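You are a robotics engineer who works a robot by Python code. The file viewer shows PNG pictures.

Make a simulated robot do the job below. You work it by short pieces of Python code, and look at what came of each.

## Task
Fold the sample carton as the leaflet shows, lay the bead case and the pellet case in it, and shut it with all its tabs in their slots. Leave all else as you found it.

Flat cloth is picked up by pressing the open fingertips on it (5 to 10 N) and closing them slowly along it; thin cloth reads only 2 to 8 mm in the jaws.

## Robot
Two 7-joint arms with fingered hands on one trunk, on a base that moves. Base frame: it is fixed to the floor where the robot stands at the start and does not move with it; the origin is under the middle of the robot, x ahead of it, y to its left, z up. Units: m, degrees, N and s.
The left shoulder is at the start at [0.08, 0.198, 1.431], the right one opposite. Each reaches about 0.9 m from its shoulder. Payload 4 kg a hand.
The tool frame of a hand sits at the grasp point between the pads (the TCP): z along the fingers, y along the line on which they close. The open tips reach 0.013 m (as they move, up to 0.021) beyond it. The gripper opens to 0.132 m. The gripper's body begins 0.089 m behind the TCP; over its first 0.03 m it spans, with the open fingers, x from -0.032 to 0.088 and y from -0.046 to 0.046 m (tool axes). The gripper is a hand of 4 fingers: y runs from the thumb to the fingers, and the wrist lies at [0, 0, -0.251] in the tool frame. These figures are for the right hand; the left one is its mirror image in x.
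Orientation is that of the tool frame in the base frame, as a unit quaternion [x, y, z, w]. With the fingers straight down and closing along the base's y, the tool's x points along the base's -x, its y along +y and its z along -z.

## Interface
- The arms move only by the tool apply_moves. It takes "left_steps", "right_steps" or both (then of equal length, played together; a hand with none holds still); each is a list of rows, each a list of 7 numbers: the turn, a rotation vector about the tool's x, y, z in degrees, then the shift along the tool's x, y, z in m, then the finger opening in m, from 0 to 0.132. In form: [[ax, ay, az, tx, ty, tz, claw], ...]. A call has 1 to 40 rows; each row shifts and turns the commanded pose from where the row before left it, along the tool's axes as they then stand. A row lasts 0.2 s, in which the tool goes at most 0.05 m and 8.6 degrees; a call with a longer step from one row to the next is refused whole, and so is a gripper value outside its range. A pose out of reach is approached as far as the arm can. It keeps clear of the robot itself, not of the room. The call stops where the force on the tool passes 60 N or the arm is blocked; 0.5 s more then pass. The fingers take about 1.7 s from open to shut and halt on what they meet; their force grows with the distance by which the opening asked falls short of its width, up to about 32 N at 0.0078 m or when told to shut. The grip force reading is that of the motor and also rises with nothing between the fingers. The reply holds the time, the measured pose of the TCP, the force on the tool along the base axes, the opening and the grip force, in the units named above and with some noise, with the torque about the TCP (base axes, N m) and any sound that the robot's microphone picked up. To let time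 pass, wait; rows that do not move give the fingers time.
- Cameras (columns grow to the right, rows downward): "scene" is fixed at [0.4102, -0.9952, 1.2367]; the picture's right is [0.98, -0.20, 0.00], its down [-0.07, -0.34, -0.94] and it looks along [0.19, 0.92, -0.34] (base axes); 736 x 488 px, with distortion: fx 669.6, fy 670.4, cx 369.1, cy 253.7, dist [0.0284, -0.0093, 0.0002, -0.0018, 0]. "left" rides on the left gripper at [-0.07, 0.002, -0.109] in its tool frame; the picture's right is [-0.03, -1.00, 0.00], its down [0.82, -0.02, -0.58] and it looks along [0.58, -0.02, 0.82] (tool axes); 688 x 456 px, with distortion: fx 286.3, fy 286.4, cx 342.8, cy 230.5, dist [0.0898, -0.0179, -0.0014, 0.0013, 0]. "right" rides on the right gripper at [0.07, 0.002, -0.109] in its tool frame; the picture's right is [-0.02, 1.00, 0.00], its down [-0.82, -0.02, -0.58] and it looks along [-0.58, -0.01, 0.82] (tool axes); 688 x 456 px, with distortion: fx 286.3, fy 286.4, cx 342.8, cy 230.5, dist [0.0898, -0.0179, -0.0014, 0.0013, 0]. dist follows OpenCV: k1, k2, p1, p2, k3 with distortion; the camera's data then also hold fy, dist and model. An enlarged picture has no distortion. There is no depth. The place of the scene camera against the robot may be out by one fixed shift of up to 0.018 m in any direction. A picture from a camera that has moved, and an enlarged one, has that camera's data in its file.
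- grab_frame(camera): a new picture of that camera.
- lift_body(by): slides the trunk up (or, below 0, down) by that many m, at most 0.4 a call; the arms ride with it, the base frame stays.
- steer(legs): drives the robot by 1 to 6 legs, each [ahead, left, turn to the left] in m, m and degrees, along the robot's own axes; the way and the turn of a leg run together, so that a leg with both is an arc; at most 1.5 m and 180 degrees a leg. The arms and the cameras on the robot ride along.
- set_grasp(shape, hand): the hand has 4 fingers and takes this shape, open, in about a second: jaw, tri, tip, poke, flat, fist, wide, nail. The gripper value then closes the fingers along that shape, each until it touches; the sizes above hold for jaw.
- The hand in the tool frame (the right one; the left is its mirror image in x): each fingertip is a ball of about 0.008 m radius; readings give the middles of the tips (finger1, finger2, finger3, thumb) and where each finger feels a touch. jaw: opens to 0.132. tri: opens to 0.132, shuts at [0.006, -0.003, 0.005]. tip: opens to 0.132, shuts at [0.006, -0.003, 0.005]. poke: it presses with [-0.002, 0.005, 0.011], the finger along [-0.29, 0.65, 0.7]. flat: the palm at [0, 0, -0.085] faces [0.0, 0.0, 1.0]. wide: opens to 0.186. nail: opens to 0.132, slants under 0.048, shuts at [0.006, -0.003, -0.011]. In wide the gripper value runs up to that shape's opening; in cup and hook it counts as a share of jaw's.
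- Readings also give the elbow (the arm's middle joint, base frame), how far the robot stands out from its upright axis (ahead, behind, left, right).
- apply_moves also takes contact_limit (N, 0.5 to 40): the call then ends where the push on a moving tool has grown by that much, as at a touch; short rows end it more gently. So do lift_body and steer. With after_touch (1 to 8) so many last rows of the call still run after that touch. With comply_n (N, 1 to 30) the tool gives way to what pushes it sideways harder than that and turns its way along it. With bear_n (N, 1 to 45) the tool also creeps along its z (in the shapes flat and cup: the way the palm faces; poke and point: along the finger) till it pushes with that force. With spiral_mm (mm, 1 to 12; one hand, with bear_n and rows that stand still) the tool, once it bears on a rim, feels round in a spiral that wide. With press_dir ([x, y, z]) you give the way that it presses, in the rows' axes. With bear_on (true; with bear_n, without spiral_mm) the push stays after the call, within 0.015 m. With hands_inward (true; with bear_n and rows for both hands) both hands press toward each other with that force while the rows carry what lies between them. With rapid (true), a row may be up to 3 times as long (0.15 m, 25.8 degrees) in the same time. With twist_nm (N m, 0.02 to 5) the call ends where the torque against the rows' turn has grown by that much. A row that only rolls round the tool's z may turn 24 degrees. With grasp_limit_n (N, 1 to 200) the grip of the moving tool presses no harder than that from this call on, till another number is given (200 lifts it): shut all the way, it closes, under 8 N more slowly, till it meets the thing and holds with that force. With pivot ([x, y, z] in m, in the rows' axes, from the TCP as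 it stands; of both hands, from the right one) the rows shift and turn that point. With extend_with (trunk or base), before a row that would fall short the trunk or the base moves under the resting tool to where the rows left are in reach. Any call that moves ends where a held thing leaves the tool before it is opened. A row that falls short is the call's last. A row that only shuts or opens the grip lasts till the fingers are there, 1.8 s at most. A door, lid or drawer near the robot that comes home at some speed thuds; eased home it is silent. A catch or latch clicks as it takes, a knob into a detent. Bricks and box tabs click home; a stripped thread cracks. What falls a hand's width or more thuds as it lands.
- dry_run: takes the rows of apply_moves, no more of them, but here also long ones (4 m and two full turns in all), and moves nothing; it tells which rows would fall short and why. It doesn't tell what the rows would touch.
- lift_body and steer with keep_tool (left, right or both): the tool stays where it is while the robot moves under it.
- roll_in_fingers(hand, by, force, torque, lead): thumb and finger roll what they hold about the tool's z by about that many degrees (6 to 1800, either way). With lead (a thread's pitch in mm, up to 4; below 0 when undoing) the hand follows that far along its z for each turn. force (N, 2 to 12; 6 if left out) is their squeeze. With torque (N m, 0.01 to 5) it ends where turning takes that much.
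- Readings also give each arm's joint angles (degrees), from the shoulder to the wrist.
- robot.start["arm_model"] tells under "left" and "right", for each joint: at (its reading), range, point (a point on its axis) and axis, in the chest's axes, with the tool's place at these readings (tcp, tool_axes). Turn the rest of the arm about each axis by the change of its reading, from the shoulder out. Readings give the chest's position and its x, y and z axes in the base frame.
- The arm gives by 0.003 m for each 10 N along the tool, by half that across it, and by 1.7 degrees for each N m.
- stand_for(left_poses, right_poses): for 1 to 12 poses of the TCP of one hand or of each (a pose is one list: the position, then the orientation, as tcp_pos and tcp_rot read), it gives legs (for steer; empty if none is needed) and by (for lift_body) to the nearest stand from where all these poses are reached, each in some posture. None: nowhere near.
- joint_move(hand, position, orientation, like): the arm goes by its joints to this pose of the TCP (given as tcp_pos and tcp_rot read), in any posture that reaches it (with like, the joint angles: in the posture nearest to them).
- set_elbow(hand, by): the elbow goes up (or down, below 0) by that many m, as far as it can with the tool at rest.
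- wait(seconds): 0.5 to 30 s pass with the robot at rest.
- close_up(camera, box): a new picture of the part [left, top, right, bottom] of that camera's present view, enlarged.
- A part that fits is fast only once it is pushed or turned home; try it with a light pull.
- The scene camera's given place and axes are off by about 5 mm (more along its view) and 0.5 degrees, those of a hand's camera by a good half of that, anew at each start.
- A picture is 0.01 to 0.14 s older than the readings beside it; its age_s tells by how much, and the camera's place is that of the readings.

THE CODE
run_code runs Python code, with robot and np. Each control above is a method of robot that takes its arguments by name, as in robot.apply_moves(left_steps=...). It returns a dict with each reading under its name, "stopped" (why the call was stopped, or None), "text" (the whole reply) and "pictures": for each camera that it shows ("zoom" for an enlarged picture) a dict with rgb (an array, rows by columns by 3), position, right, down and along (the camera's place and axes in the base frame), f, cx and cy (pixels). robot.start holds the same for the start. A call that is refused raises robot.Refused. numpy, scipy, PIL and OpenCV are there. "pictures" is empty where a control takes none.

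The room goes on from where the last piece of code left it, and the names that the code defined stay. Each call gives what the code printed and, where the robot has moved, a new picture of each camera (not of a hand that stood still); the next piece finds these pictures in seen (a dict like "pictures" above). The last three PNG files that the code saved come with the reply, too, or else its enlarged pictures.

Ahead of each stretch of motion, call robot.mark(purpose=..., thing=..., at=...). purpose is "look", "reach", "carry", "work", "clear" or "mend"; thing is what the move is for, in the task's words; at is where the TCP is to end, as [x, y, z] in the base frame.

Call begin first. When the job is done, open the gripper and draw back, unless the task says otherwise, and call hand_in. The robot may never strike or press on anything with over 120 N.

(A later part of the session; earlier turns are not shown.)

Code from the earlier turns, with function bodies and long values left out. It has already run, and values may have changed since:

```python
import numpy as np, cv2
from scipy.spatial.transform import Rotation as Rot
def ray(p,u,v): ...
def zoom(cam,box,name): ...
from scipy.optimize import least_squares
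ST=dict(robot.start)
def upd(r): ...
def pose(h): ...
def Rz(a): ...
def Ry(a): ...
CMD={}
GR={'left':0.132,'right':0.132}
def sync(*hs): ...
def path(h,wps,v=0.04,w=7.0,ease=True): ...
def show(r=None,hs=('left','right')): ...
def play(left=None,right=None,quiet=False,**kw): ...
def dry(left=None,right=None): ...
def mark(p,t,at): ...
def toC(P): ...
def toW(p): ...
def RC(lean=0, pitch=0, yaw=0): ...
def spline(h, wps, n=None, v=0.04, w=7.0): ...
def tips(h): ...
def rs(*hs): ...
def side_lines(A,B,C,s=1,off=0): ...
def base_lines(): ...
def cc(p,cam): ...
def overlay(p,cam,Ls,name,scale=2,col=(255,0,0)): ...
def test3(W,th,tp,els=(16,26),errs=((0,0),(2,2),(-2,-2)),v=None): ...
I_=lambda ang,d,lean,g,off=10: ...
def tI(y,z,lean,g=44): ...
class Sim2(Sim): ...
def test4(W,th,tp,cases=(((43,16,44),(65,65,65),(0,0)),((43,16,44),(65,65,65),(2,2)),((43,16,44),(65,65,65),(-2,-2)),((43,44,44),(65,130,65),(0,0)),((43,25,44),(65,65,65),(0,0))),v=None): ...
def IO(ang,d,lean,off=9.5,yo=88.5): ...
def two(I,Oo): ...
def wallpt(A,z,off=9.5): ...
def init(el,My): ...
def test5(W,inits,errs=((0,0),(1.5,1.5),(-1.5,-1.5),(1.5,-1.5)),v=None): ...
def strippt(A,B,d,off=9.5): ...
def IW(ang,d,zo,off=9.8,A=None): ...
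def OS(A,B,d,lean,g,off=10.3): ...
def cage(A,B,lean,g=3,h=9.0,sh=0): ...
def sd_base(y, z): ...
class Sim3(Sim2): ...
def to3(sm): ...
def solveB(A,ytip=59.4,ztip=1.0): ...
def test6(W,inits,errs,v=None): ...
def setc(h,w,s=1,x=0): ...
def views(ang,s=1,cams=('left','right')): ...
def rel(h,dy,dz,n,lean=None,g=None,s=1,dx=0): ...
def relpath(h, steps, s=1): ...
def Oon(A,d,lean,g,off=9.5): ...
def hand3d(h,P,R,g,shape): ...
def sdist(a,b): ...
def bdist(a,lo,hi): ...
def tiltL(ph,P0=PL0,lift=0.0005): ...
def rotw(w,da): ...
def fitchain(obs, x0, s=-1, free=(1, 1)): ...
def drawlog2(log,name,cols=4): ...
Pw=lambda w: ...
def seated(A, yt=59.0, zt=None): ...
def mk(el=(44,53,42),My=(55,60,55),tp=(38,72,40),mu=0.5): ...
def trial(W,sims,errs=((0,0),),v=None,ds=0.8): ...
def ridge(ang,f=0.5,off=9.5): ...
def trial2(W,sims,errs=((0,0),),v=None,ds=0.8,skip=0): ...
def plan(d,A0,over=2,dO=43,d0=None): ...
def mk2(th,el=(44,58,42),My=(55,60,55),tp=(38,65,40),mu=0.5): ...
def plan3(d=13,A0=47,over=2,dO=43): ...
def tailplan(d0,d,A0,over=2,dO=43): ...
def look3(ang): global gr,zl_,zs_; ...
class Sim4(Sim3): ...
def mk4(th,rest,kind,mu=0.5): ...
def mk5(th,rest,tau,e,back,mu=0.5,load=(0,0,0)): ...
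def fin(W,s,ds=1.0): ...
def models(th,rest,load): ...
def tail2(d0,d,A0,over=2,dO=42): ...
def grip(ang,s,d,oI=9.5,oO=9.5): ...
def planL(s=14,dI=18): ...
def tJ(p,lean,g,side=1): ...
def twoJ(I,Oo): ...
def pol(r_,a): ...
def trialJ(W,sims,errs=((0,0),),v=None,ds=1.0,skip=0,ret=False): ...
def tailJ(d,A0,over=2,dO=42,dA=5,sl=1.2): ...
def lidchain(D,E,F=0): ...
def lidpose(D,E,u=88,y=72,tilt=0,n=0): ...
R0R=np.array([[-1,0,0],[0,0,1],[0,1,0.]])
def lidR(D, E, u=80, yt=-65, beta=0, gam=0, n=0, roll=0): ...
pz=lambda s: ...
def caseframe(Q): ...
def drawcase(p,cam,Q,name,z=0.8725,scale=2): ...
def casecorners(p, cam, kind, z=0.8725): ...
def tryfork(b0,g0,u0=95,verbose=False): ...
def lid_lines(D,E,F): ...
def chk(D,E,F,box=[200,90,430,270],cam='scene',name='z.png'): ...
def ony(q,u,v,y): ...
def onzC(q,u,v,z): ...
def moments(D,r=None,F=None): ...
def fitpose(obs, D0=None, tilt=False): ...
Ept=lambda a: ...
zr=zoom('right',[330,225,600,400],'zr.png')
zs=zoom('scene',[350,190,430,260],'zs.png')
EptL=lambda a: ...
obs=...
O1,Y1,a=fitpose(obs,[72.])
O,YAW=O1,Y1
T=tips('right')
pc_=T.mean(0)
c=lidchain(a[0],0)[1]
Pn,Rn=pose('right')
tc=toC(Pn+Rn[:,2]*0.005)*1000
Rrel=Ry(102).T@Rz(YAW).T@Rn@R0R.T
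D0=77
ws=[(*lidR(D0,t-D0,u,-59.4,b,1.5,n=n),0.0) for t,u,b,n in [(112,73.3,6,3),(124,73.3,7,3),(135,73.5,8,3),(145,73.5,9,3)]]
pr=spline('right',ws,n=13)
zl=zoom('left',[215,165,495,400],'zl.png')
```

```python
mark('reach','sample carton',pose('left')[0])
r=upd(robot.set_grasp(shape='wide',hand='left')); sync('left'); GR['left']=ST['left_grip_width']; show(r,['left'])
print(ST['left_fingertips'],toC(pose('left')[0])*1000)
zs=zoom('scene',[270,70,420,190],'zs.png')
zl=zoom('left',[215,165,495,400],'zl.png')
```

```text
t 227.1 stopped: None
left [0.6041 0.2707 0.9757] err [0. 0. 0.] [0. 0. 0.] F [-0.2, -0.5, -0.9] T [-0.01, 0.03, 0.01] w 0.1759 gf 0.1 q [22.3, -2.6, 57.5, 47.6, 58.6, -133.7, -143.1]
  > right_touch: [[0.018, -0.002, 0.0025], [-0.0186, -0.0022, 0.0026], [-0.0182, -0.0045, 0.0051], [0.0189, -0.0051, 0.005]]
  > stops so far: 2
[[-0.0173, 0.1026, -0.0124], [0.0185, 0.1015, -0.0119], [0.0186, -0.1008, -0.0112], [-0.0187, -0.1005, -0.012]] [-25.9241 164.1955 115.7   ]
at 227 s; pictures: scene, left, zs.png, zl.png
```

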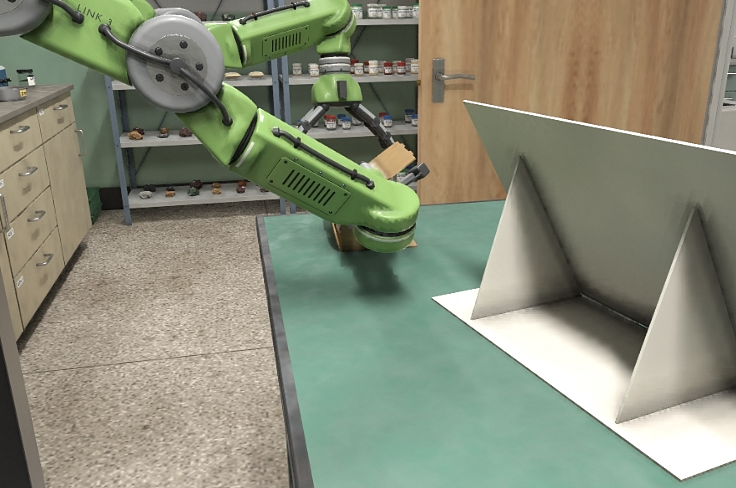

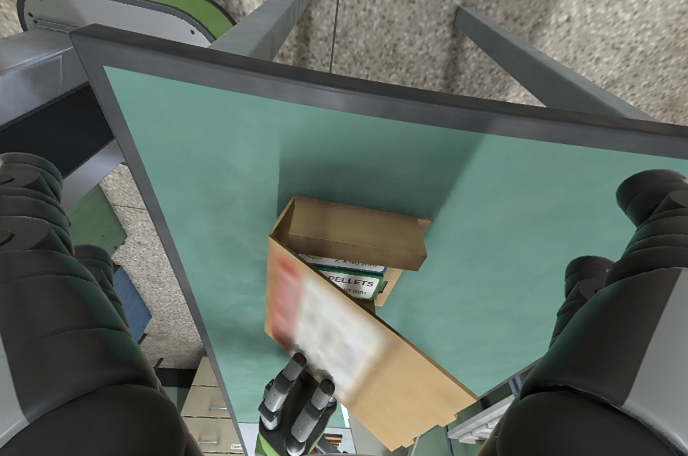

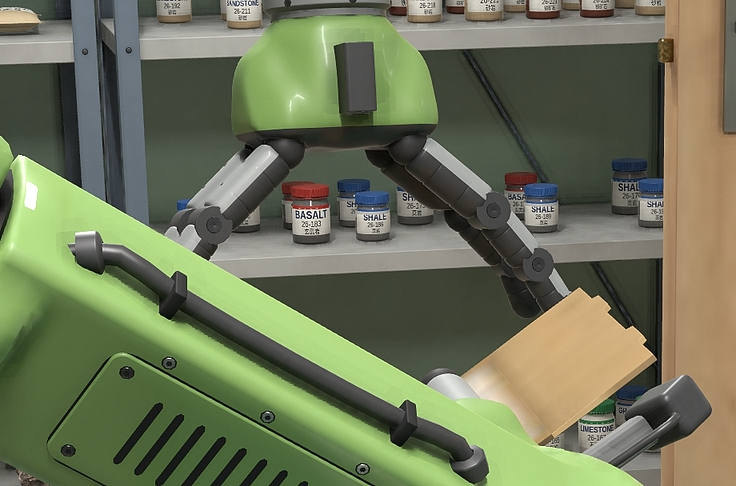

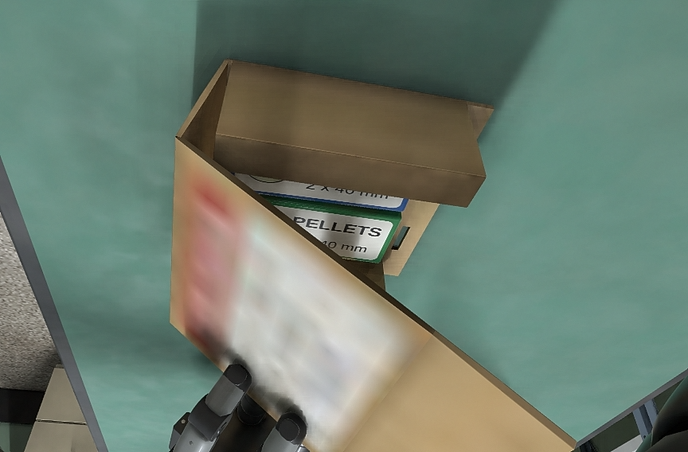

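```python
zr=zoom('right',[330,70,670,360],'zr.png')
def Lp(i,y): return lambda a:(lidchain(*a)[i][0],y,lidchain(*a)[i][1])
gl=robot.grab_frame(camera='left')['pictures']['left']
obs=[(zl,'left',(493,109),(71,79,3)),(zl,'left',(486,177),(56,79.7,51.5)),(zl,'left',(467,207),(56,58.3,51.5)),(zl,'left',(216,134),(-56,79.7,51.5)),(zl,'left',(229,62),(-58.5,79,1.5)),(zl,'left',(177,137),Lp(1,79)),(zl,'left',(171,321),Lp(1,-79)),(zl,'left',(431,329),Lp(2,79)),(gl,'left',(478,401),Lp(3,79)),(gl,'left',(391,452),Lp(3,-79)),
(seen['right'] if 'right' in seen else None,'right',(650,177),(71,-79,3))]
gr=robot.grab_frame(camera='right')['pictures']['right']
obs=obs[:-1]+[(gr,'right',(650,177),(71,-79,3)),(gr,'right',(461,94),(71,79,3)),(gr,'right',(405,76),(56,79.7,51.5)),(gr,'right',(348,341),Lp(1,-79)),(gr,'right',(336,129),Lp(2,-79))]
O1,Y1,a=fitpose(obs,[77.,68.,0.]); print(O1,Y1,a)
P,R=pose('left'); qs=cc(zs,'scene')
def ontool(uv,xt):
    o,d=ray(qs,*uv); o=R.T@(o-P); d=R.T@d; return ((o+d*(xt-o[0])/d[0])*1000).round(0)
for nm,uv in[('mcp',(410,147)),('pip',(494,210)),('dip',(538,264)),('mcp2',(290,150)),('pip2',(213,224))]: print(nm,ontool(uv,0.029))
```

```text
fit [ 3.1 -1.9 -0.6 77.  67.3 -1.9] res [1.2 0.9 1.1 1.2 1.3 0.7 0.9 0.3 0.5 0.4 0.2 1.7 0.4 0.5 1.1]
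[0.627  0.1037 0.86  ] -2.714532109002228 [76.993  67.3274 -1.8807]
mcp [ 29. -28. -87.]
pip [ 29. -68. -56.]
dip [ 29. -89. -30.]
mcp2 [ 29.  30. -88.]
pip2 [ 29.  68. -56.]
at 227 s; pictures: zr.png
```

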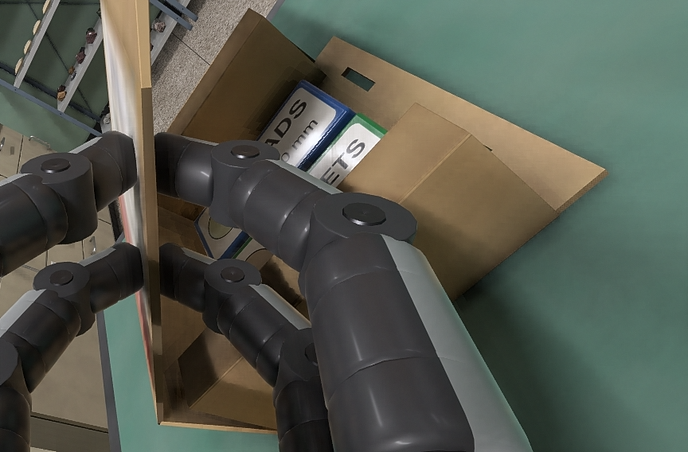

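```python
O,YAW=O1,Y1
ZT=[(0,5),(132,5),(186,-12)]
def strad(B,g,th,y=8):
    # B: middle of the front tips (x,z) mm ; th>0: wrist forward
    R=RC(0,-th,90); zt=np.interp(g,*zip(*ZT))
    return toW(np.array([B[0],y,B[1]])/1000)-R@np.array([0,-(g/2+8),zt])/1000,R,g/1000
def flapball(D,E,F,d=40,gap=0):
    c=lidchain(D,E,F); t=(c[3]-c[2])/51.5; n=np.array([-t[1],t[0]]); return c[2]+d*t+(9.5+gap)*n
def wide3d(P,R,g):
    g=g*1000; zt=np.interp(g,*zip(*ZT)); tip=np.array([g/2+8,zt]); m=np.array([29,-87.]); v=tip-m; L=np.linalg.norm(v); e=v/L; n=np.array([e[1],-e[0]])
    b=np.interp(g,[100,132,186],[15,12,8]); S=[]
    for s,off,r_ in[(1,0,8),(0.9,0.27,8.5),(0.79,0.55,10),(0.68,0.7,9.5),(0.58,0.85,9.5),(0.47,1,12),(0.3,0.65,12),(0.15,0.3,12)]:
        p=m+s*v+off*b*n
        S+=[(x,k*p[0],p[1],r_) for x in(-18,18) for k in(-1,1)]
    for b in(110,135): S+=[(0,a,-b,35) for a in(-15,15)]
    for b in(160,185,210): S.append((0,0,-b,40))
    S=np.array(S,float); S[:,:3]=toC(P+S[:,:3]/1000@R.T)*1000; return S
def lidpts(D,E,F):
    c=lidchain(D,E,F); return np.array([(x,y,z,1.5) for i in range(3) for x,z in np.linspace(c[i],c[i+1],24) for y in np.linspace(-79,79,33)])
B=flapball(77,67.3,-1.9,40,5); print(B)
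tgt=strad(B,168,0)
wl=[(toW([-0.030,0.13,0.160]),RC(4,0,90),0.176),(tgt[0]+[0,0.05,0.016],RC(1,0,90),0.170),tgt]
GR['left']=0.186
pl=spline('left',wl,v=0.028)
LID=lidpts(77,67.3,-1.9); RH=hand3d('right',*pose('right'),3,'jaw')
print([sdist(wide3d(*a),LID)[0] for a in pl],[sdist(wide3d(*a),RH)[0] for a in pl])
d=dry(left=pl)
mark('reach','sample carton',tgt[0])
r=play(left=pl+[pl[-1]])
print(ST['left_fingertips'],tips('left'))
```

```text
[ 47.4358 157.3099]
[60.3, 36.4, 16.2, 16.5, 18.6, 12.9, 5.0] [201.6, 183.0, 159.3, 130.4, 105.3, 83.7, 65.6]
every row is in reach
left fingertips at the last pose, as now bent (base frame): [[0.482, 0.133, 1.022], [0.48, 0.097, 1.022], [0.684, 0.088, 1.022], [0.685, 0.125, 1.023]]
t 229.8 stopped: None
left [0.5827 0.1086 1.0101] err [-0.1 -5.2 -0.9] [0.  0.  0.3] F [0.3, 0.0, 0.0] T [-0.02, -0.02, 0.01] w 0.1691 gf 0.0 q [-4.2, -18.8, 72.4, 55.1, 53.3, -139.4, -124.9]
  > right_touch: [[0.018, -0.0024, 0.0029], [-0.0188, -0.0019, 0.0029], [-0.0176, -0.0053, 0.0051], [0.0185, -0.0049, 0.005]]
  > left joints allow a turn about the tool's z of: [60.0, -300.0]
  > stops so far: 2
[[-0.0183, 0.0931, -0.0063], [0.0182, 0.0929, -0.0072], [0.0177, -0.0928, -0.0072], [-0.0192, -0.0922, -0.0074]] [[-137.6336   20.6205  156.4   ]
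 [-137.2529  -15.878   157.3   ]
 [  48.4424  -14.4586  157.3   ]
 [  47.6597   22.4379  157.5   ]]
at 230 s; pictures: scene, left
```

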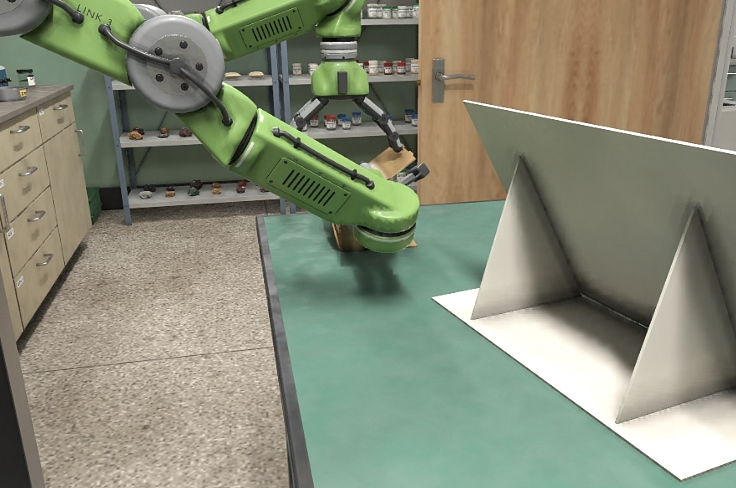

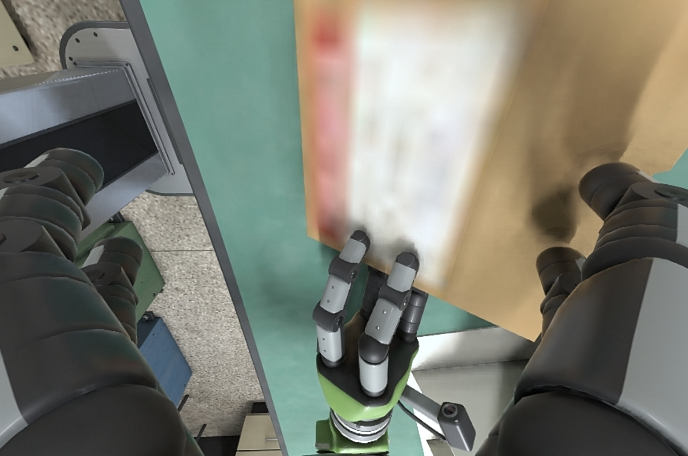

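```python
rs('left','right'); GR['left']=0.168
B=flapball(77,67.3,-1.9,41,-0.5)
pl=path('left',[(*strad(B,168,0,y=6),2)])
Pn,Rn=pose('right'); tc=toC(Pn+Rn[:,2]*0.005)*1000; c=lidchain(77,67.3); t=(c[2]-c[1])/117; nn=np.array([-t[1],t[0]])
print('hand centre off the lid (outer +)',(tc[[0,2]]-c[1])@nn, 'u',(tc[[0,2]]-c[1])@t)
out=Rz(YAW)@np.array([nn[0],0,nn[1]]); sh=1.5-(tc[[0,2]]-c[1])@nn
P1=Pn+out*sh/1000; yv=Rz(YAW)@np.array([0,1,0]); R1=CMD['right'][1]
GR['right']=0.0
pr=path('right',[(Pn,R1,0.0,1),(P1,R1,0.013,2),(P1-yv*0.04,R1,0.013,3)])
mark('clear','sample carton',pr[-1][0])
r=play(left=pl,right=pr)
print(tips('left'),tips('right'))
```

```text
hand centre off the lid (outer +) -4.3945039602146805 u 71.88255093186618
t 232.1 stopped: None
left [0.5873 0.1128 1.0057] err [ 0.4  1.2 -1.5] [-0.  -0.2  0.3] F [-0.6, 1.1, 0.4] T [-0.05, -0.04, 0.05] w 0.169 gf 0.0 q [-3.5, -18.4, 73.0, 53.8, 52.8, -138.6, -126.1]
right [0.6079 0.0032 0.9531] err [-1.   2.3 -3.9] [ 0.  -0.2  0.2] F [0.3, -0.4, 0.4] T [0.0, 0.02, 0.01] w 0.0131 gf 0.0 q [-2.0, 0.9, 46.5, 13.7, 115.1, -94.7, 55.1]
  > left_touch: [-, -, [0.0232, -0.0998, -0.0018], -]
  > left joints allow a turn about the tool's z of: [60.0, -310.0]
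  > right joints allow a turn about the tool's z of: [120.0, -240.0]
  > stops so far: 2
[[-133.2551   25.0332  151.7378]
 [-132.8769  -11.4654  152.6362]
 [  50.9212  -10.5554  152.7559]
 [  52.0343   26.8505  153.3618]] [[  8.4244 -97.7296  91.6667]
 [-20.6341 -98.9948  70.0918]
 [-37.6239 -95.1411  93.7803]
 [ -6.344  -93.4516 114.2482]]
at 232 s; pictures: scene, right, left
```

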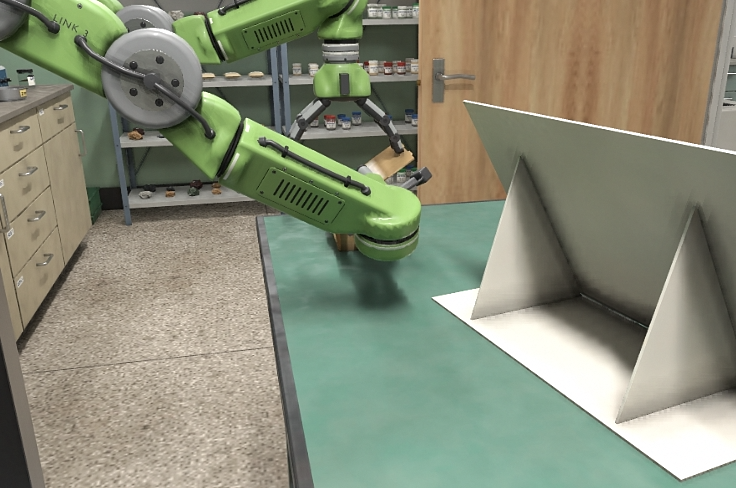

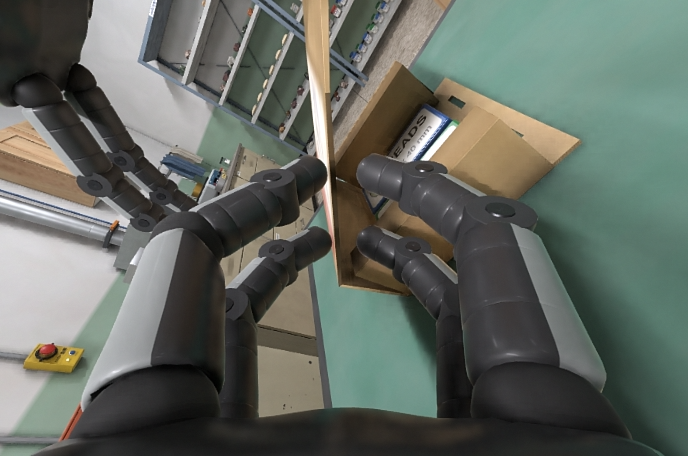

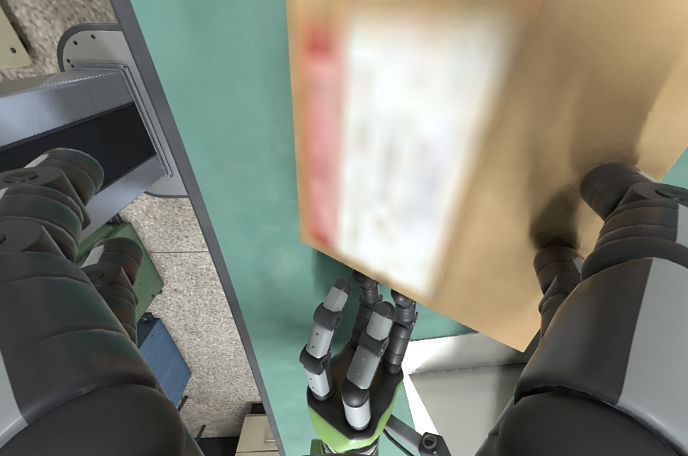

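```python
gr=robot.grab_frame(camera='right')['pictures']['right']; gl=robot.grab_frame(camera='left')['pictures']['left']
obs=[(gr,'right',(580,140),(71,-79,3)),(gr,'right',(446,79),(71,79,3)),(gr,'right',(398,62),(56,79.7,51.5)),(gr,'right',(339,285),Lp(1,-79)),(gr,'right',(405,293),(-58.5,-79,1.5)),(gr,'right',(329,93),Lp(2,-79)),(gl,'left',(302,241),Lp(1,-79)),(gl,'left',(523,350),Lp(3,-79))]
O1,Y1,a=fitpose(obs,[77.,68.,0.]); print(O1,Y1,a)
O,YAW=O1,Y1; print(tips('left'))
D0=a[0]
rs('left','right')
wl=[strad(flapball(D0,t-D0,0,41,0.3),168,0,y=6) for t in(153,162,171,179)]
pl=spline('left',wl,n=11)
RP=lidR(90,90,80,-65,58,0)[1]
pr=spline('right',[(toW([0.005,-0.118,0.097]),lidR(90,70,80,-65,30,0)[1],0.008),(toW([0.022,-0.112,0.100]),RP,0.0)],n=11)
print([sdist(wide3d(*a_),hand3d('right',b_[0],b_[1],b_[2]*1000,'jaw'))[0] for a_,b_ in zip(pl,pr)])
print([sdist(lidpts(D0,t-D0,0),hand3d('right',b_[0],b_[1],b_[2]*1000,'jaw'))[0] for t,b_ in zip(np.linspace(147,179,11),pr)])
d=dry(left=pl,right=pr)
```

```text
fit [-2.2  1.  -1.1 79.5 64.4  3.7] res [0.9 1.  1.6 1.9 3.1 0.3 2.  0.2]
[0.6248 0.1047 0.86  ] -3.791848272991312 [79.5159 64.3682  3.7386]
[[-131.4796   21.6762  151.7378]
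 [-130.4153  -14.8088  152.6362]
 [  53.3333  -10.4433  152.7559]
 [  53.7429   26.977   153.3618]]
[93.6, 94.6, 94.6, 94.1, 92.2, 87.8, 82.1, 77.0, 72.5, 68.6, 63.5]
[13.5, 17.3, 20.8, 24.0, 25.7, 26.9, 28.4, 30.5, 32.9, 35.9, 39.3]
every row is in reach
left fingertips at the last pose, as now bent (base frame): [[0.532, 0.136, 0.928], [0.528, 0.1, 0.928], [0.713, 0.088, 0.927], [0.715, 0.125, 0.928]]
right fingertips at the last pose, as now bent (base frame): [[0.655, -0.021, 0.95], [0.619, -0.018, 0.95], [0.621, 0.005, 0.965], [0.658, 0.003, 0.965]]
at 232 s; pictures: scene
```

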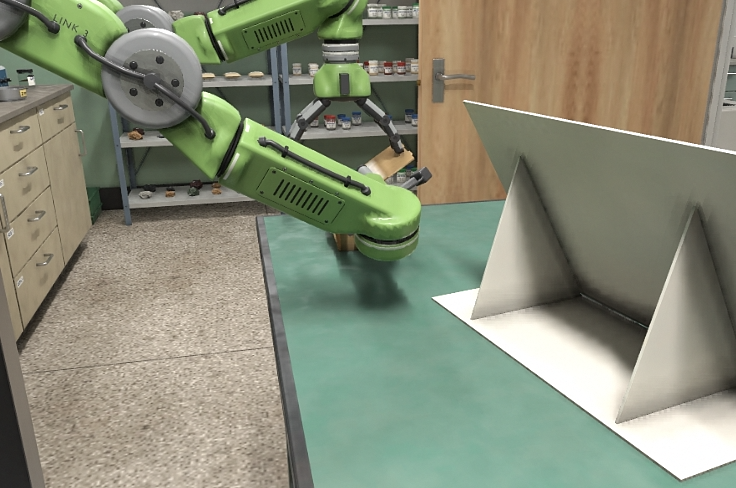

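```python
RP=Rz(-18)@lidR(90,90,80,-65,60,0)[1]
pr=spline('right',[(toW([0.003,-0.118,0.097]),Rz(-6)@lidR(90,70,80,-65,32,0)[1],0.008),(toW([0.020,-0.112,0.100]),RP,0.0)],n=11)
pl=spline('left',wl,n=len(pr))
def standd(P,R):
    w=P-R[:,2]*0.251; c=np.array([0.70,min(-0.167,w[1]),1.125]); return round(np.linalg.norm(w-c)*1000)
print([standd(a_[0],a_[1]) for a_ in pr])
d=dry(left=pl,right=pr)
if 'every row is in reach' in d['text']:
    mark('work','sample carton',pl[-1][0])
    r=play(left=pl+[pl[-1]]*2,right=pr)
    print(tips('left'))
    z=chk(79,100,0,box=[300,170,450,270])
```

```text
[176, 173, 170, 168, 167, 159, 150, 142, 135, 130, 128]
every row is in reach
left fingertips at the last pose, as now bent (base frame): [[0.532, 0.136, 0.928], [0.528, 0.1, 0.928], [0.713, 0.088, 0.927], [0.715, 0.125, 0.928]]
right fingertips at the last pose, as now bent (base frame): [[0.649, -0.026, 0.951], [0.616, -0.012, 0.951], [0.625, 0.01, 0.965], [0.659, -0.004, 0.965]]
t 235.2 stopped: None
left [0.6233 0.111  0.9214] err [0.4 0.1 1.6] [ 0.  0. -0.] F [-0.1, -0.6, 0.9] T [-0.02, -0.1, 0.0] w 0.1692 gf 0.0 q [-3.3, -4.9, 52.6, 49.5, 40.8, -119.9, -139.6]
right [ 0.6363 -0.0107  0.9605] err [-1.1 -2.3  0.5] [-0.  -0.1  0. ] F [0.2, -0.3, 0.4] T [-0.02, 0.0, 0.01] w 0.0 gf 16.3 q [-17.7, -13.7, 92.0, 3.0, 46.5, -74.6, 142.3]
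  > left_mean force: [0.3, -0.03, 0.9]
  > left_touch: [-, -, [0.0167, -0.0906, 0.001], -]
  > right_mean force: [-0.17, 0.13, 0.0]
  > left joints allow a turn about the tool's z of: [30.0, -320.0]
  > right joints allow a turn about the tool's z of: [30.0, -330.0]
  > stops so far: 2
[[-95.0077  24.508   67.7   ]
 [-94.8194 -11.9921  68.6   ]
 [ 89.1805 -12.351   66.7   ]
 [ 90.7923  24.4484  68.9   ]]
at 235 s; pictures: scene, right, left, z.png
```

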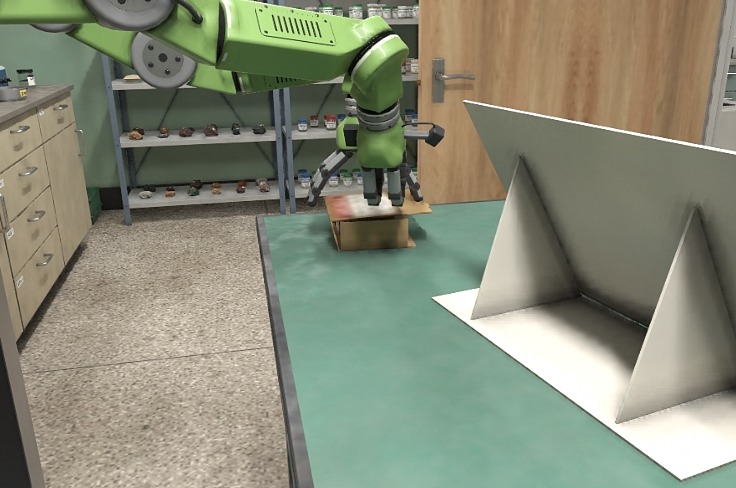

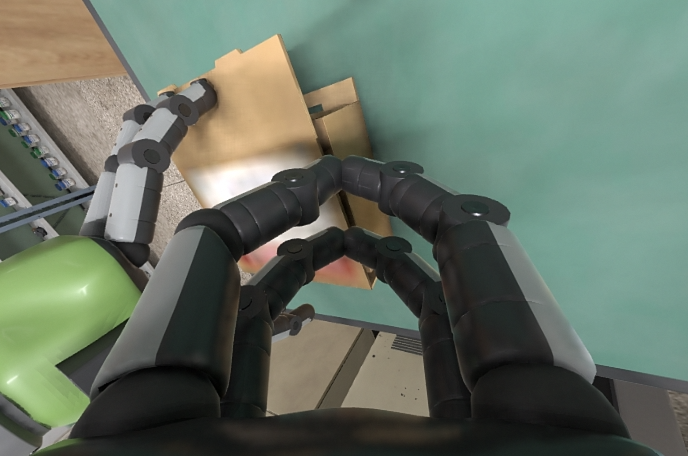

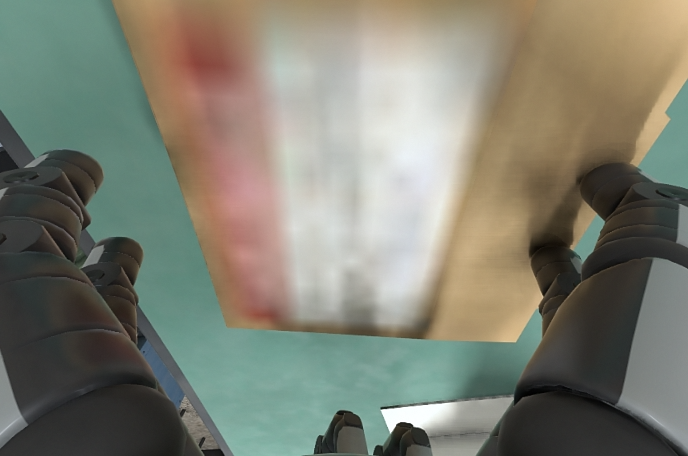

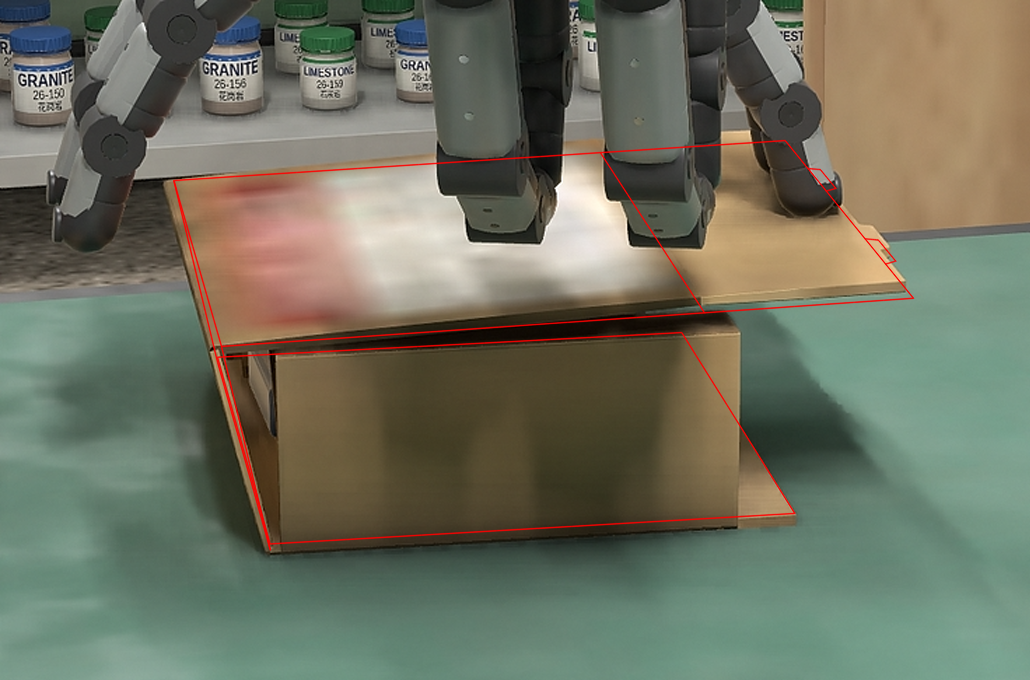

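```python
gr=robot.grab_frame(camera='right')['pictures']['right']; gl=robot.grab_frame(camera='left')['pictures']['left']
def px(u,v,s=1.4): return ((u+.5)/s-.5,(v+.5)/s-.5)
obs=[(gr,'right',(352,78),(71,-79,3)),(gr,'right',(278,35),Lp(3,-79)),(gr,'right',(372,290),Lp(1,-79)),(gl,'left',(226,326),Lp(1,-79)),(gl,'left',(517,342),Lp(3,-79)),
(z,'scene',px(796,516),(71,-79,3)),(z,'scene',px(270,548),(-58.5,-79,1.5)),(z,'scene',px(213,350),Lp(1,-79)),(z,'scene',px(165,183),Lp(1,79)),(z,'scene',px(702,301),Lp(2,-79)),(z,'scene',px(905,285),Lp(3,-79)),(z,'scene',px(739,335),(56,-79.7,51.5)),(z,'scene',px(277,357),(-56,-79.7,51.5))]
O1,Y1,a=fitpose(obs,[77.,100.,0.]); print(O1,Y1,a)
O,YAW=O1,Y1; print(tips('left'))
from scipy.optimize import brentq
def fourbar(phi,dc):
    t=np.array([np.cos(np.radians(phi)),-np.sin(np.radians(phi))]); n=np.array([-t[1],t[0]]); F=np.array([56,52])+1.5*n-dc*t
    s=least_squares(lambda a:lidchain(*a)[2]-F,[80,95]); D,E=s.x; return D,E,180+phi-D-E
def plan(phi,dc,d,zr,clear,y=6):
    st=fourbar(phi,dc); B=flapball(*st,d); L=lidpts(*st); Lr=L[L[:,0]<-30]; Lf=L[L[:,0]>30]
    def mk(g):
        th=np.degrees(np.arcsin((zr-B[1])/(g+16))); return strad(B,g,th,y),th
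    def f(g):
        H=wide3d(*mk(g)[0]); return sdist(H[H[:,0]<-30],Lr)[0]-clear
    g=brentq(f,112,184,xtol=0.1); p,th=mk(g); H=wide3d(*p); Hf=H[(H[:,0]>30)&(H[:,2]>B[1]+10)]
    print(phi,np.round(st,1),'B',B.round(1),'g',round(g,1),'th',round(th,1),'front link',sdist(Hf,Lf)[0],'tab tip',lidchain(*st)[-1].round(1)); return p
dc=56-lidchain(*a)[2][0]; print('dc',dc)
W=[plan(*x) for x in[(0,dc,43,64,14),(15,dc,42,57,7),(30,dc,41,51,3),(45,dc,40,47,1),(60,dc,40,45,0),(75,dc,40,45,0),(90,dc,40,46,0)]]
```

```text
fit [ -0.3  -1.3   0.4  77.3 100.    0.4] res [0.9 0.3 0.5 0.8 1.7 0.3 0.6 0.5 0.1 0.4 0.7 0.9 0.4]
[0.6245 0.1034 0.86  ] -3.437161539292097 [77.323  99.9683  0.401 ]
[[-94.5964  26.3767  67.7   ]
 [-94.634  -10.1239  68.6   ]
 [ 89.3601 -11.6219  66.7   ]
 [ 91.1997  25.167   68.9   ]]
dc 9.261769816048414
0 [ 77.2 102.7   0.2] B [89.7 63. ] g 164.9 th 0.3 front link 18.4 tab tip [101.2  53.5]
15 [ 78.  100.8  16.2] B [90.5 54.2] g 160.1 th 0.9 front link 16.1 tab tip [100.1  41.7]
30 [79.5 98.4 32.1] B [89.  45.7] g 155.7 th 1.8 front link 6.7 tab tip [95.9 30.7]
45 [81.5 95.7 47.8] B [85.5 38. ] g 150.2 th 3.1 front link 5.1 tab tip [89.  21.1]
60 [83.9 92.9 63.2] B [80.9 30.9] g 143.0 th 5.1 front link 3.5 tab tip [79.9 13.6]
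75 [86.5 90.1 78.4] B [74.6 25.2] g 134.8 th 7.6 front link 1.9 tab tip [69.2  8.7]
90 [89.1 87.6 93.3] B [67.  21.3] g 125.2 th 10.1 front link -0.9 tab tip [57.5  6.8]
at 235 s; pictures: none, as the robot has not moved
```

```python
KEY=np.array([(-6,89.9,67.5,168,0),(0,89.7,63,165,0.3),(15,90.5,54.2,160,0.9),(30,89,45.7,155.7,1.8),(45,85.5,38,150.2,3.1),(60,80.9,30.9,143,5.1),(75,74.6,25.2,134.8,8),(90,67,21.3,125.2,11)])
def stroke(phis,gprev,y=6,dx=0):
    out=[]
    for ph in phis:
        bx,bz,g,th=[np.interp(ph,KEY[:,0],KEY[:,i]) for i in range(1,5)]
        if gprev-g>=3.1: gprev=g
        out.append(strad((bx+dx,bz),gprev,th,y))
    return out
rs('left')
pl=stroke(np.r_[-3,0,4,9,14,19,24,29,34,39,44,48,50,50,50],168)
print([round(p[2]*1000) for p in pl])
mark('work','sample carton',pl[-1][0])
r=play(left=pl)
print(tips('left'))
z=chk(*fourbar(50,dc),box=[300,170,450,270])
```

```text
[168, 168, 164, 164, 160, 160, 160, 156, 156, 152, 152, 149, 149, 149, 149]
t 238.7 stopped: None
left [0.6284 0.1102 0.9057] err [1.8 0.9 4.9] [ 0.1 -0.6  0.1] F [1.6, -1.0, 7.8] T [-0.05, -0.27, 0.02] w 0.1482 gf 5.0 q [-3.5, 1.2, 48.3, 43.8, 40.2, -118.8, -139.6]
  > left_mean force: [1.67, -1.04, 7.41]
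  > left_touch: [[-0.0179, 0.0717, -0.0038], [0.0178, 0.0732, -0.0043], [0.0185, -0.0794, 0.0053], [-0.0187, -0.0791, 0.0045]]
  > right_mean force: [0.17, -0.07, 0.2]
  > left joints allow a turn about the tool's z of: [30.0, -320.0]
  > stops so far: 2
[[-76.6734  24.9179  48.68  ]
 [-77.1086 -11.6827  48.5112]
 [ 85.1649 -11.2516  39.9349]
 [ 85.526   26.3475  40.6112]]
at 239 s; pictures: scene, left, z.png
```

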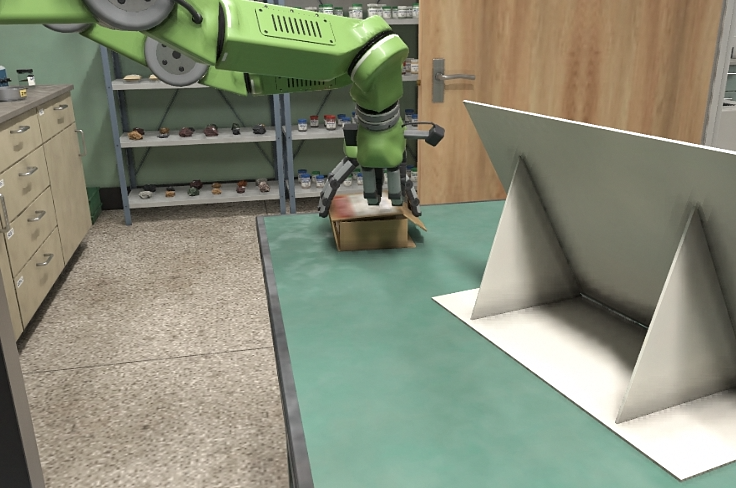

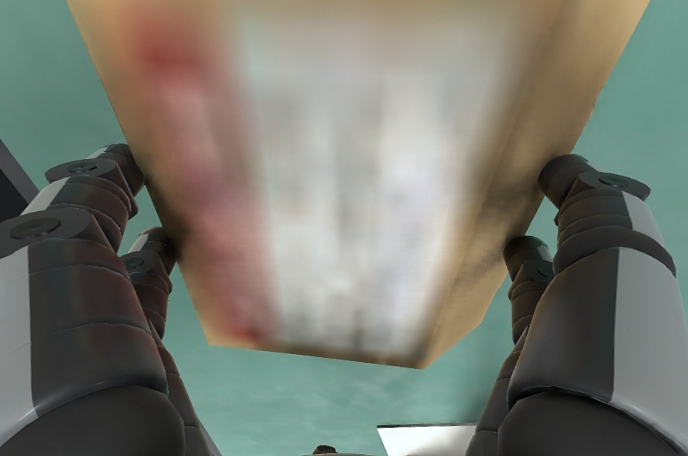

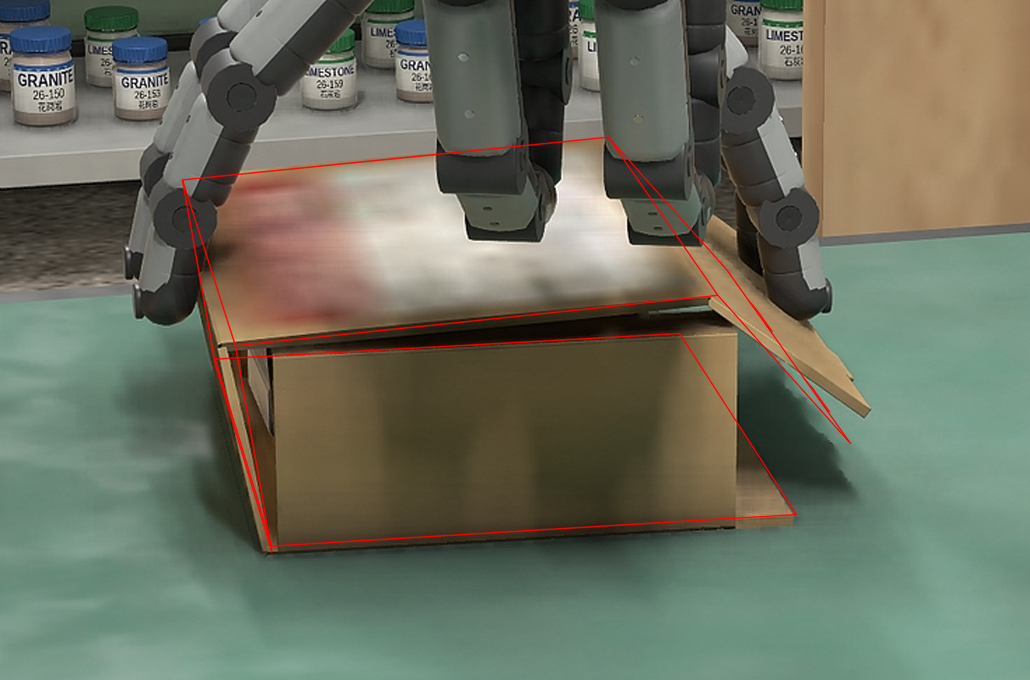

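```python
pl=stroke(np.r_[52,56,60,64,68,72,76,80,84,87,90,90,90],149,dx=-1.2)
dz=np.interp(np.arange(len(pl)),[0,2,10],[1.5,3.5,2.8])
pl=[(p[0]-[0,0,k/1000],p[1],p[2]) for p,k in zip(pl,dz)]
print([round(p[2]*1000) for p in pl])
mark('work','sample carton',pl[-1][0])
r=play(left=pl)
print(tips('left'))
z=chk(*fourbar(90,dc),box=[310,175,440,262])
z2=zoom('right',[200,40,400,175],'zr.png')
```

```text
[149, 145, 145, 141, 141, 136, 136, 132, 132, 127, 127, 127, 127]
t 241.6 stopped: None
left [0.6247 0.11   0.8995] err [3.4 0.4 2.4] [ 0.3 -0.9  0.1] F [2.7, -1.1, 6.0] T [-0.05, -0.39, 0.0] w 0.1362 gf 4.8 q [-3.6, 8.6, 45.4, 35.3, 42.6, -123.2, -136.9]
  > left_mean force: [2.98, -0.94, 5.93]
  > left_touch: [[-0.0182, 0.0675, -0.0014], [0.0173, 0.0678, -0.0006], [0.0175, -0.074, 0.0054], [-0.019, -0.0738, 0.0056]]
  > right_mean force: [0.01, -0.28, -0.43]
  > left joints allow a turn about the tool's z of: [40.0, -310.0]
  > stops so far: 2
[[-74.6286  24.6981  49.4886]
 [-74.4981 -11.6022  49.4567]
 [ 77.7075 -11.8344  22.9133]
 [ 77.6942  24.7549  24.7544]]
at 242 s; pictures: scene, left, z.png, zr.png
```

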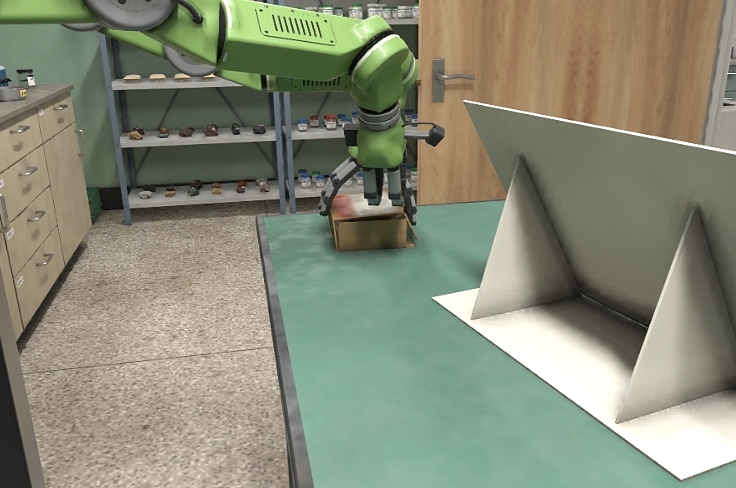

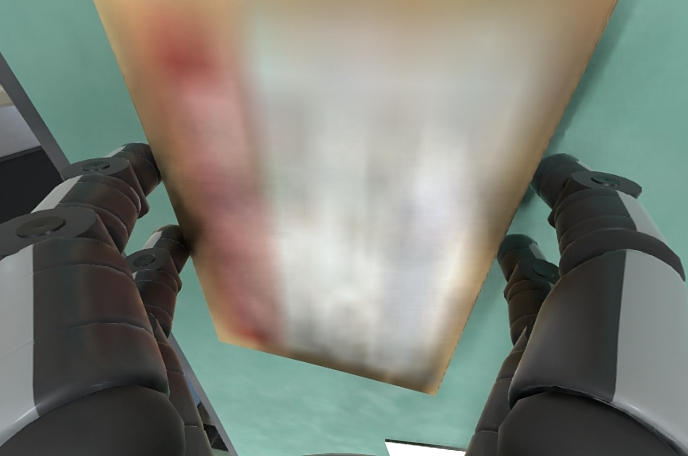

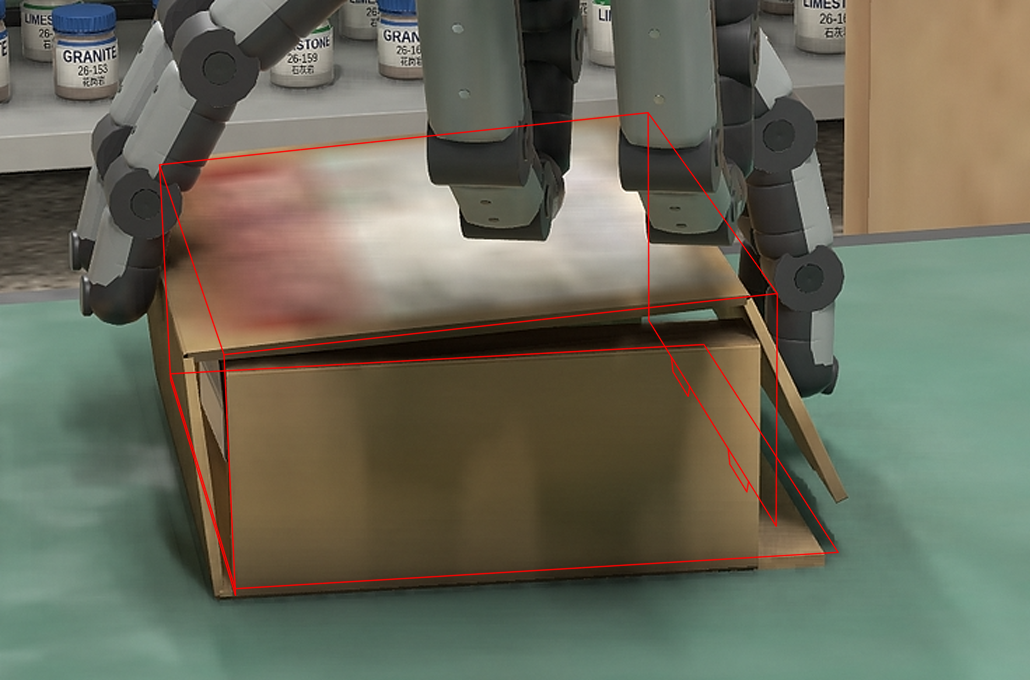

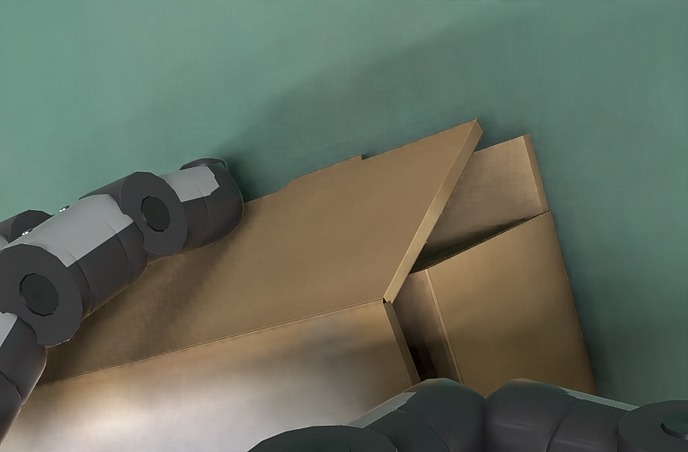

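```python
Pc,Rc=CMD['left']; xv=Rz(YAW)@np.array([1,0,0])
pl=[(Pc-xv*0.0004*(i+1)+[0,0,0.00025*(i+1)],Rc,g) for i,g in enumerate([0.122,0.117,0.112,0.107])]
pl+= [pl[-1]]*3
mark('work','sample carton',pl[-1][0])
r=play(left=pl,grasp_limit_n=15)
print(tips('left'))
z=chk(*fourbar(90,dc),box=[310,175,440,262])
z2=zoom('right',[200,40,400,175],'zr.png')
```

```text
t 243.2 stopped: None
left [0.6227 0.1106 0.8993] err [3.  0.9 1.2] [ 0.2 -0.5  0.2] F [2.3, -0.8, 4.0] T [-0.03, -0.27, -0.02] w 0.1363 gf 5.0 q [-3.6, 8.6, 45.4, 35.1, 42.7, -123.5, -136.7]
  > left_mean force: [2.48, -0.45, 3.98]
  > left_touch: [[-0.0172, 0.0679, -0.0021], [0.0182, 0.0675, -0.0016], [0.0183, -0.0738, 0.0044], [-0.0186, -0.0743, 0.0053]]
  > right_mean force: [0.18, 0.13, 0.15]
  > left joints allow a turn about the tool's z of: [40.0, -310.0]
  > stops so far: 2
[[-76.5924  25.1816  49.7797]
 [-76.4559 -11.1187  49.806 ]
 [ 75.5603 -11.37    22.199 ]
 [ 76.7334  25.3264  23.7628]]
at 243 s; pictures: scene, z.png, zr.png
```

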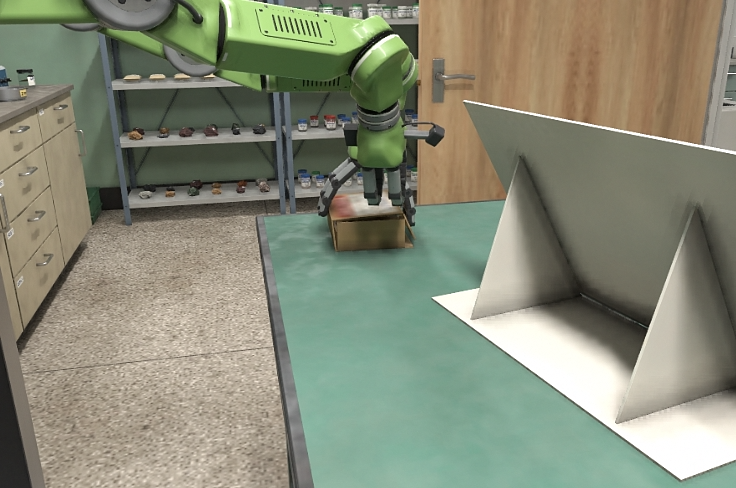

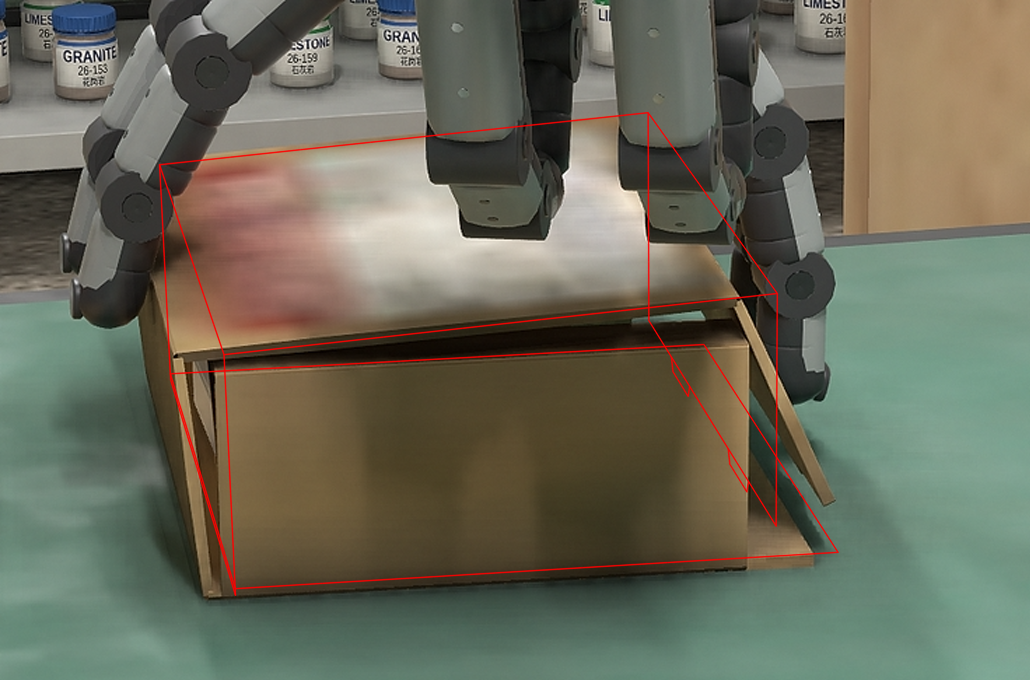

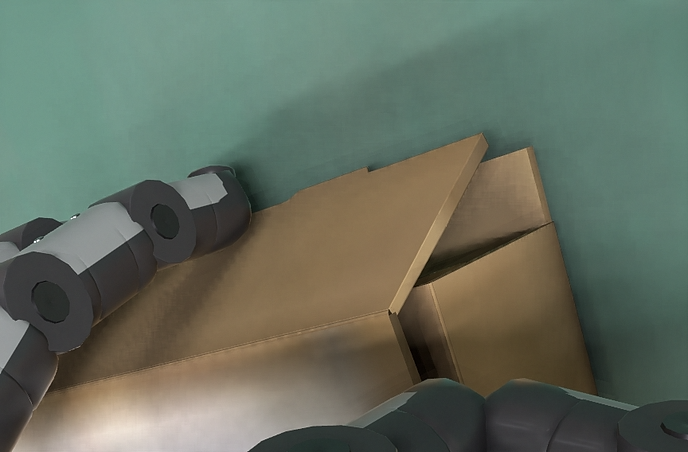

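```python
Pc,Rc=CMD['left']
pl=[(Pc+xv*0.001+[0,0,0.0015],Rc,0.107)]+[(Pc+xv*0.001+[0,0,0.0015],Rc,0.0)]*4
mark('work','sample carton',pl[-1][0])
r=play(left=pl,grasp_limit_n=15)
print(tips('left'))
z=chk(*fourbar(90,dc),box=[310,175,440,262])
```

```text
t 244.7 stopped: None
left [0.6197 0.1115 0.9017] err [-1.   1.8  2.1] [0.5 0.5 0.1] F [-2.5, -1.0, 5.6] T [0.0, 0.35, 0.01] w 0.1284 gf 10.2 q [-3.6, 9.6, 45.2, 33.8, 43.2, -124.6, -136.1]
  > left_mean force: [0.4, -1.16, 3.62]
  > left_touch: [[-0.0177, 0.0622, -0.0013], [0.0169, 0.0617, -0.0011], [0.0179, -0.0638, 0.0086], [-0.0184, -0.0633, 0.0072]]
  > right_mean force: [0.0, -0.1, -0.12]
  > left joints allow a turn about the tool's z of: [40.0, -310.0]
  > stops so far: 2
[[-72.8535  25.2425  48.8166]
 [-74.6347 -10.3636  48.8984]
 [ 61.81   -10.3285  21.8327]
 [ 61.8255  26.1705  22.1187]]
at 245 s; pictures: scene, left, z.png
```

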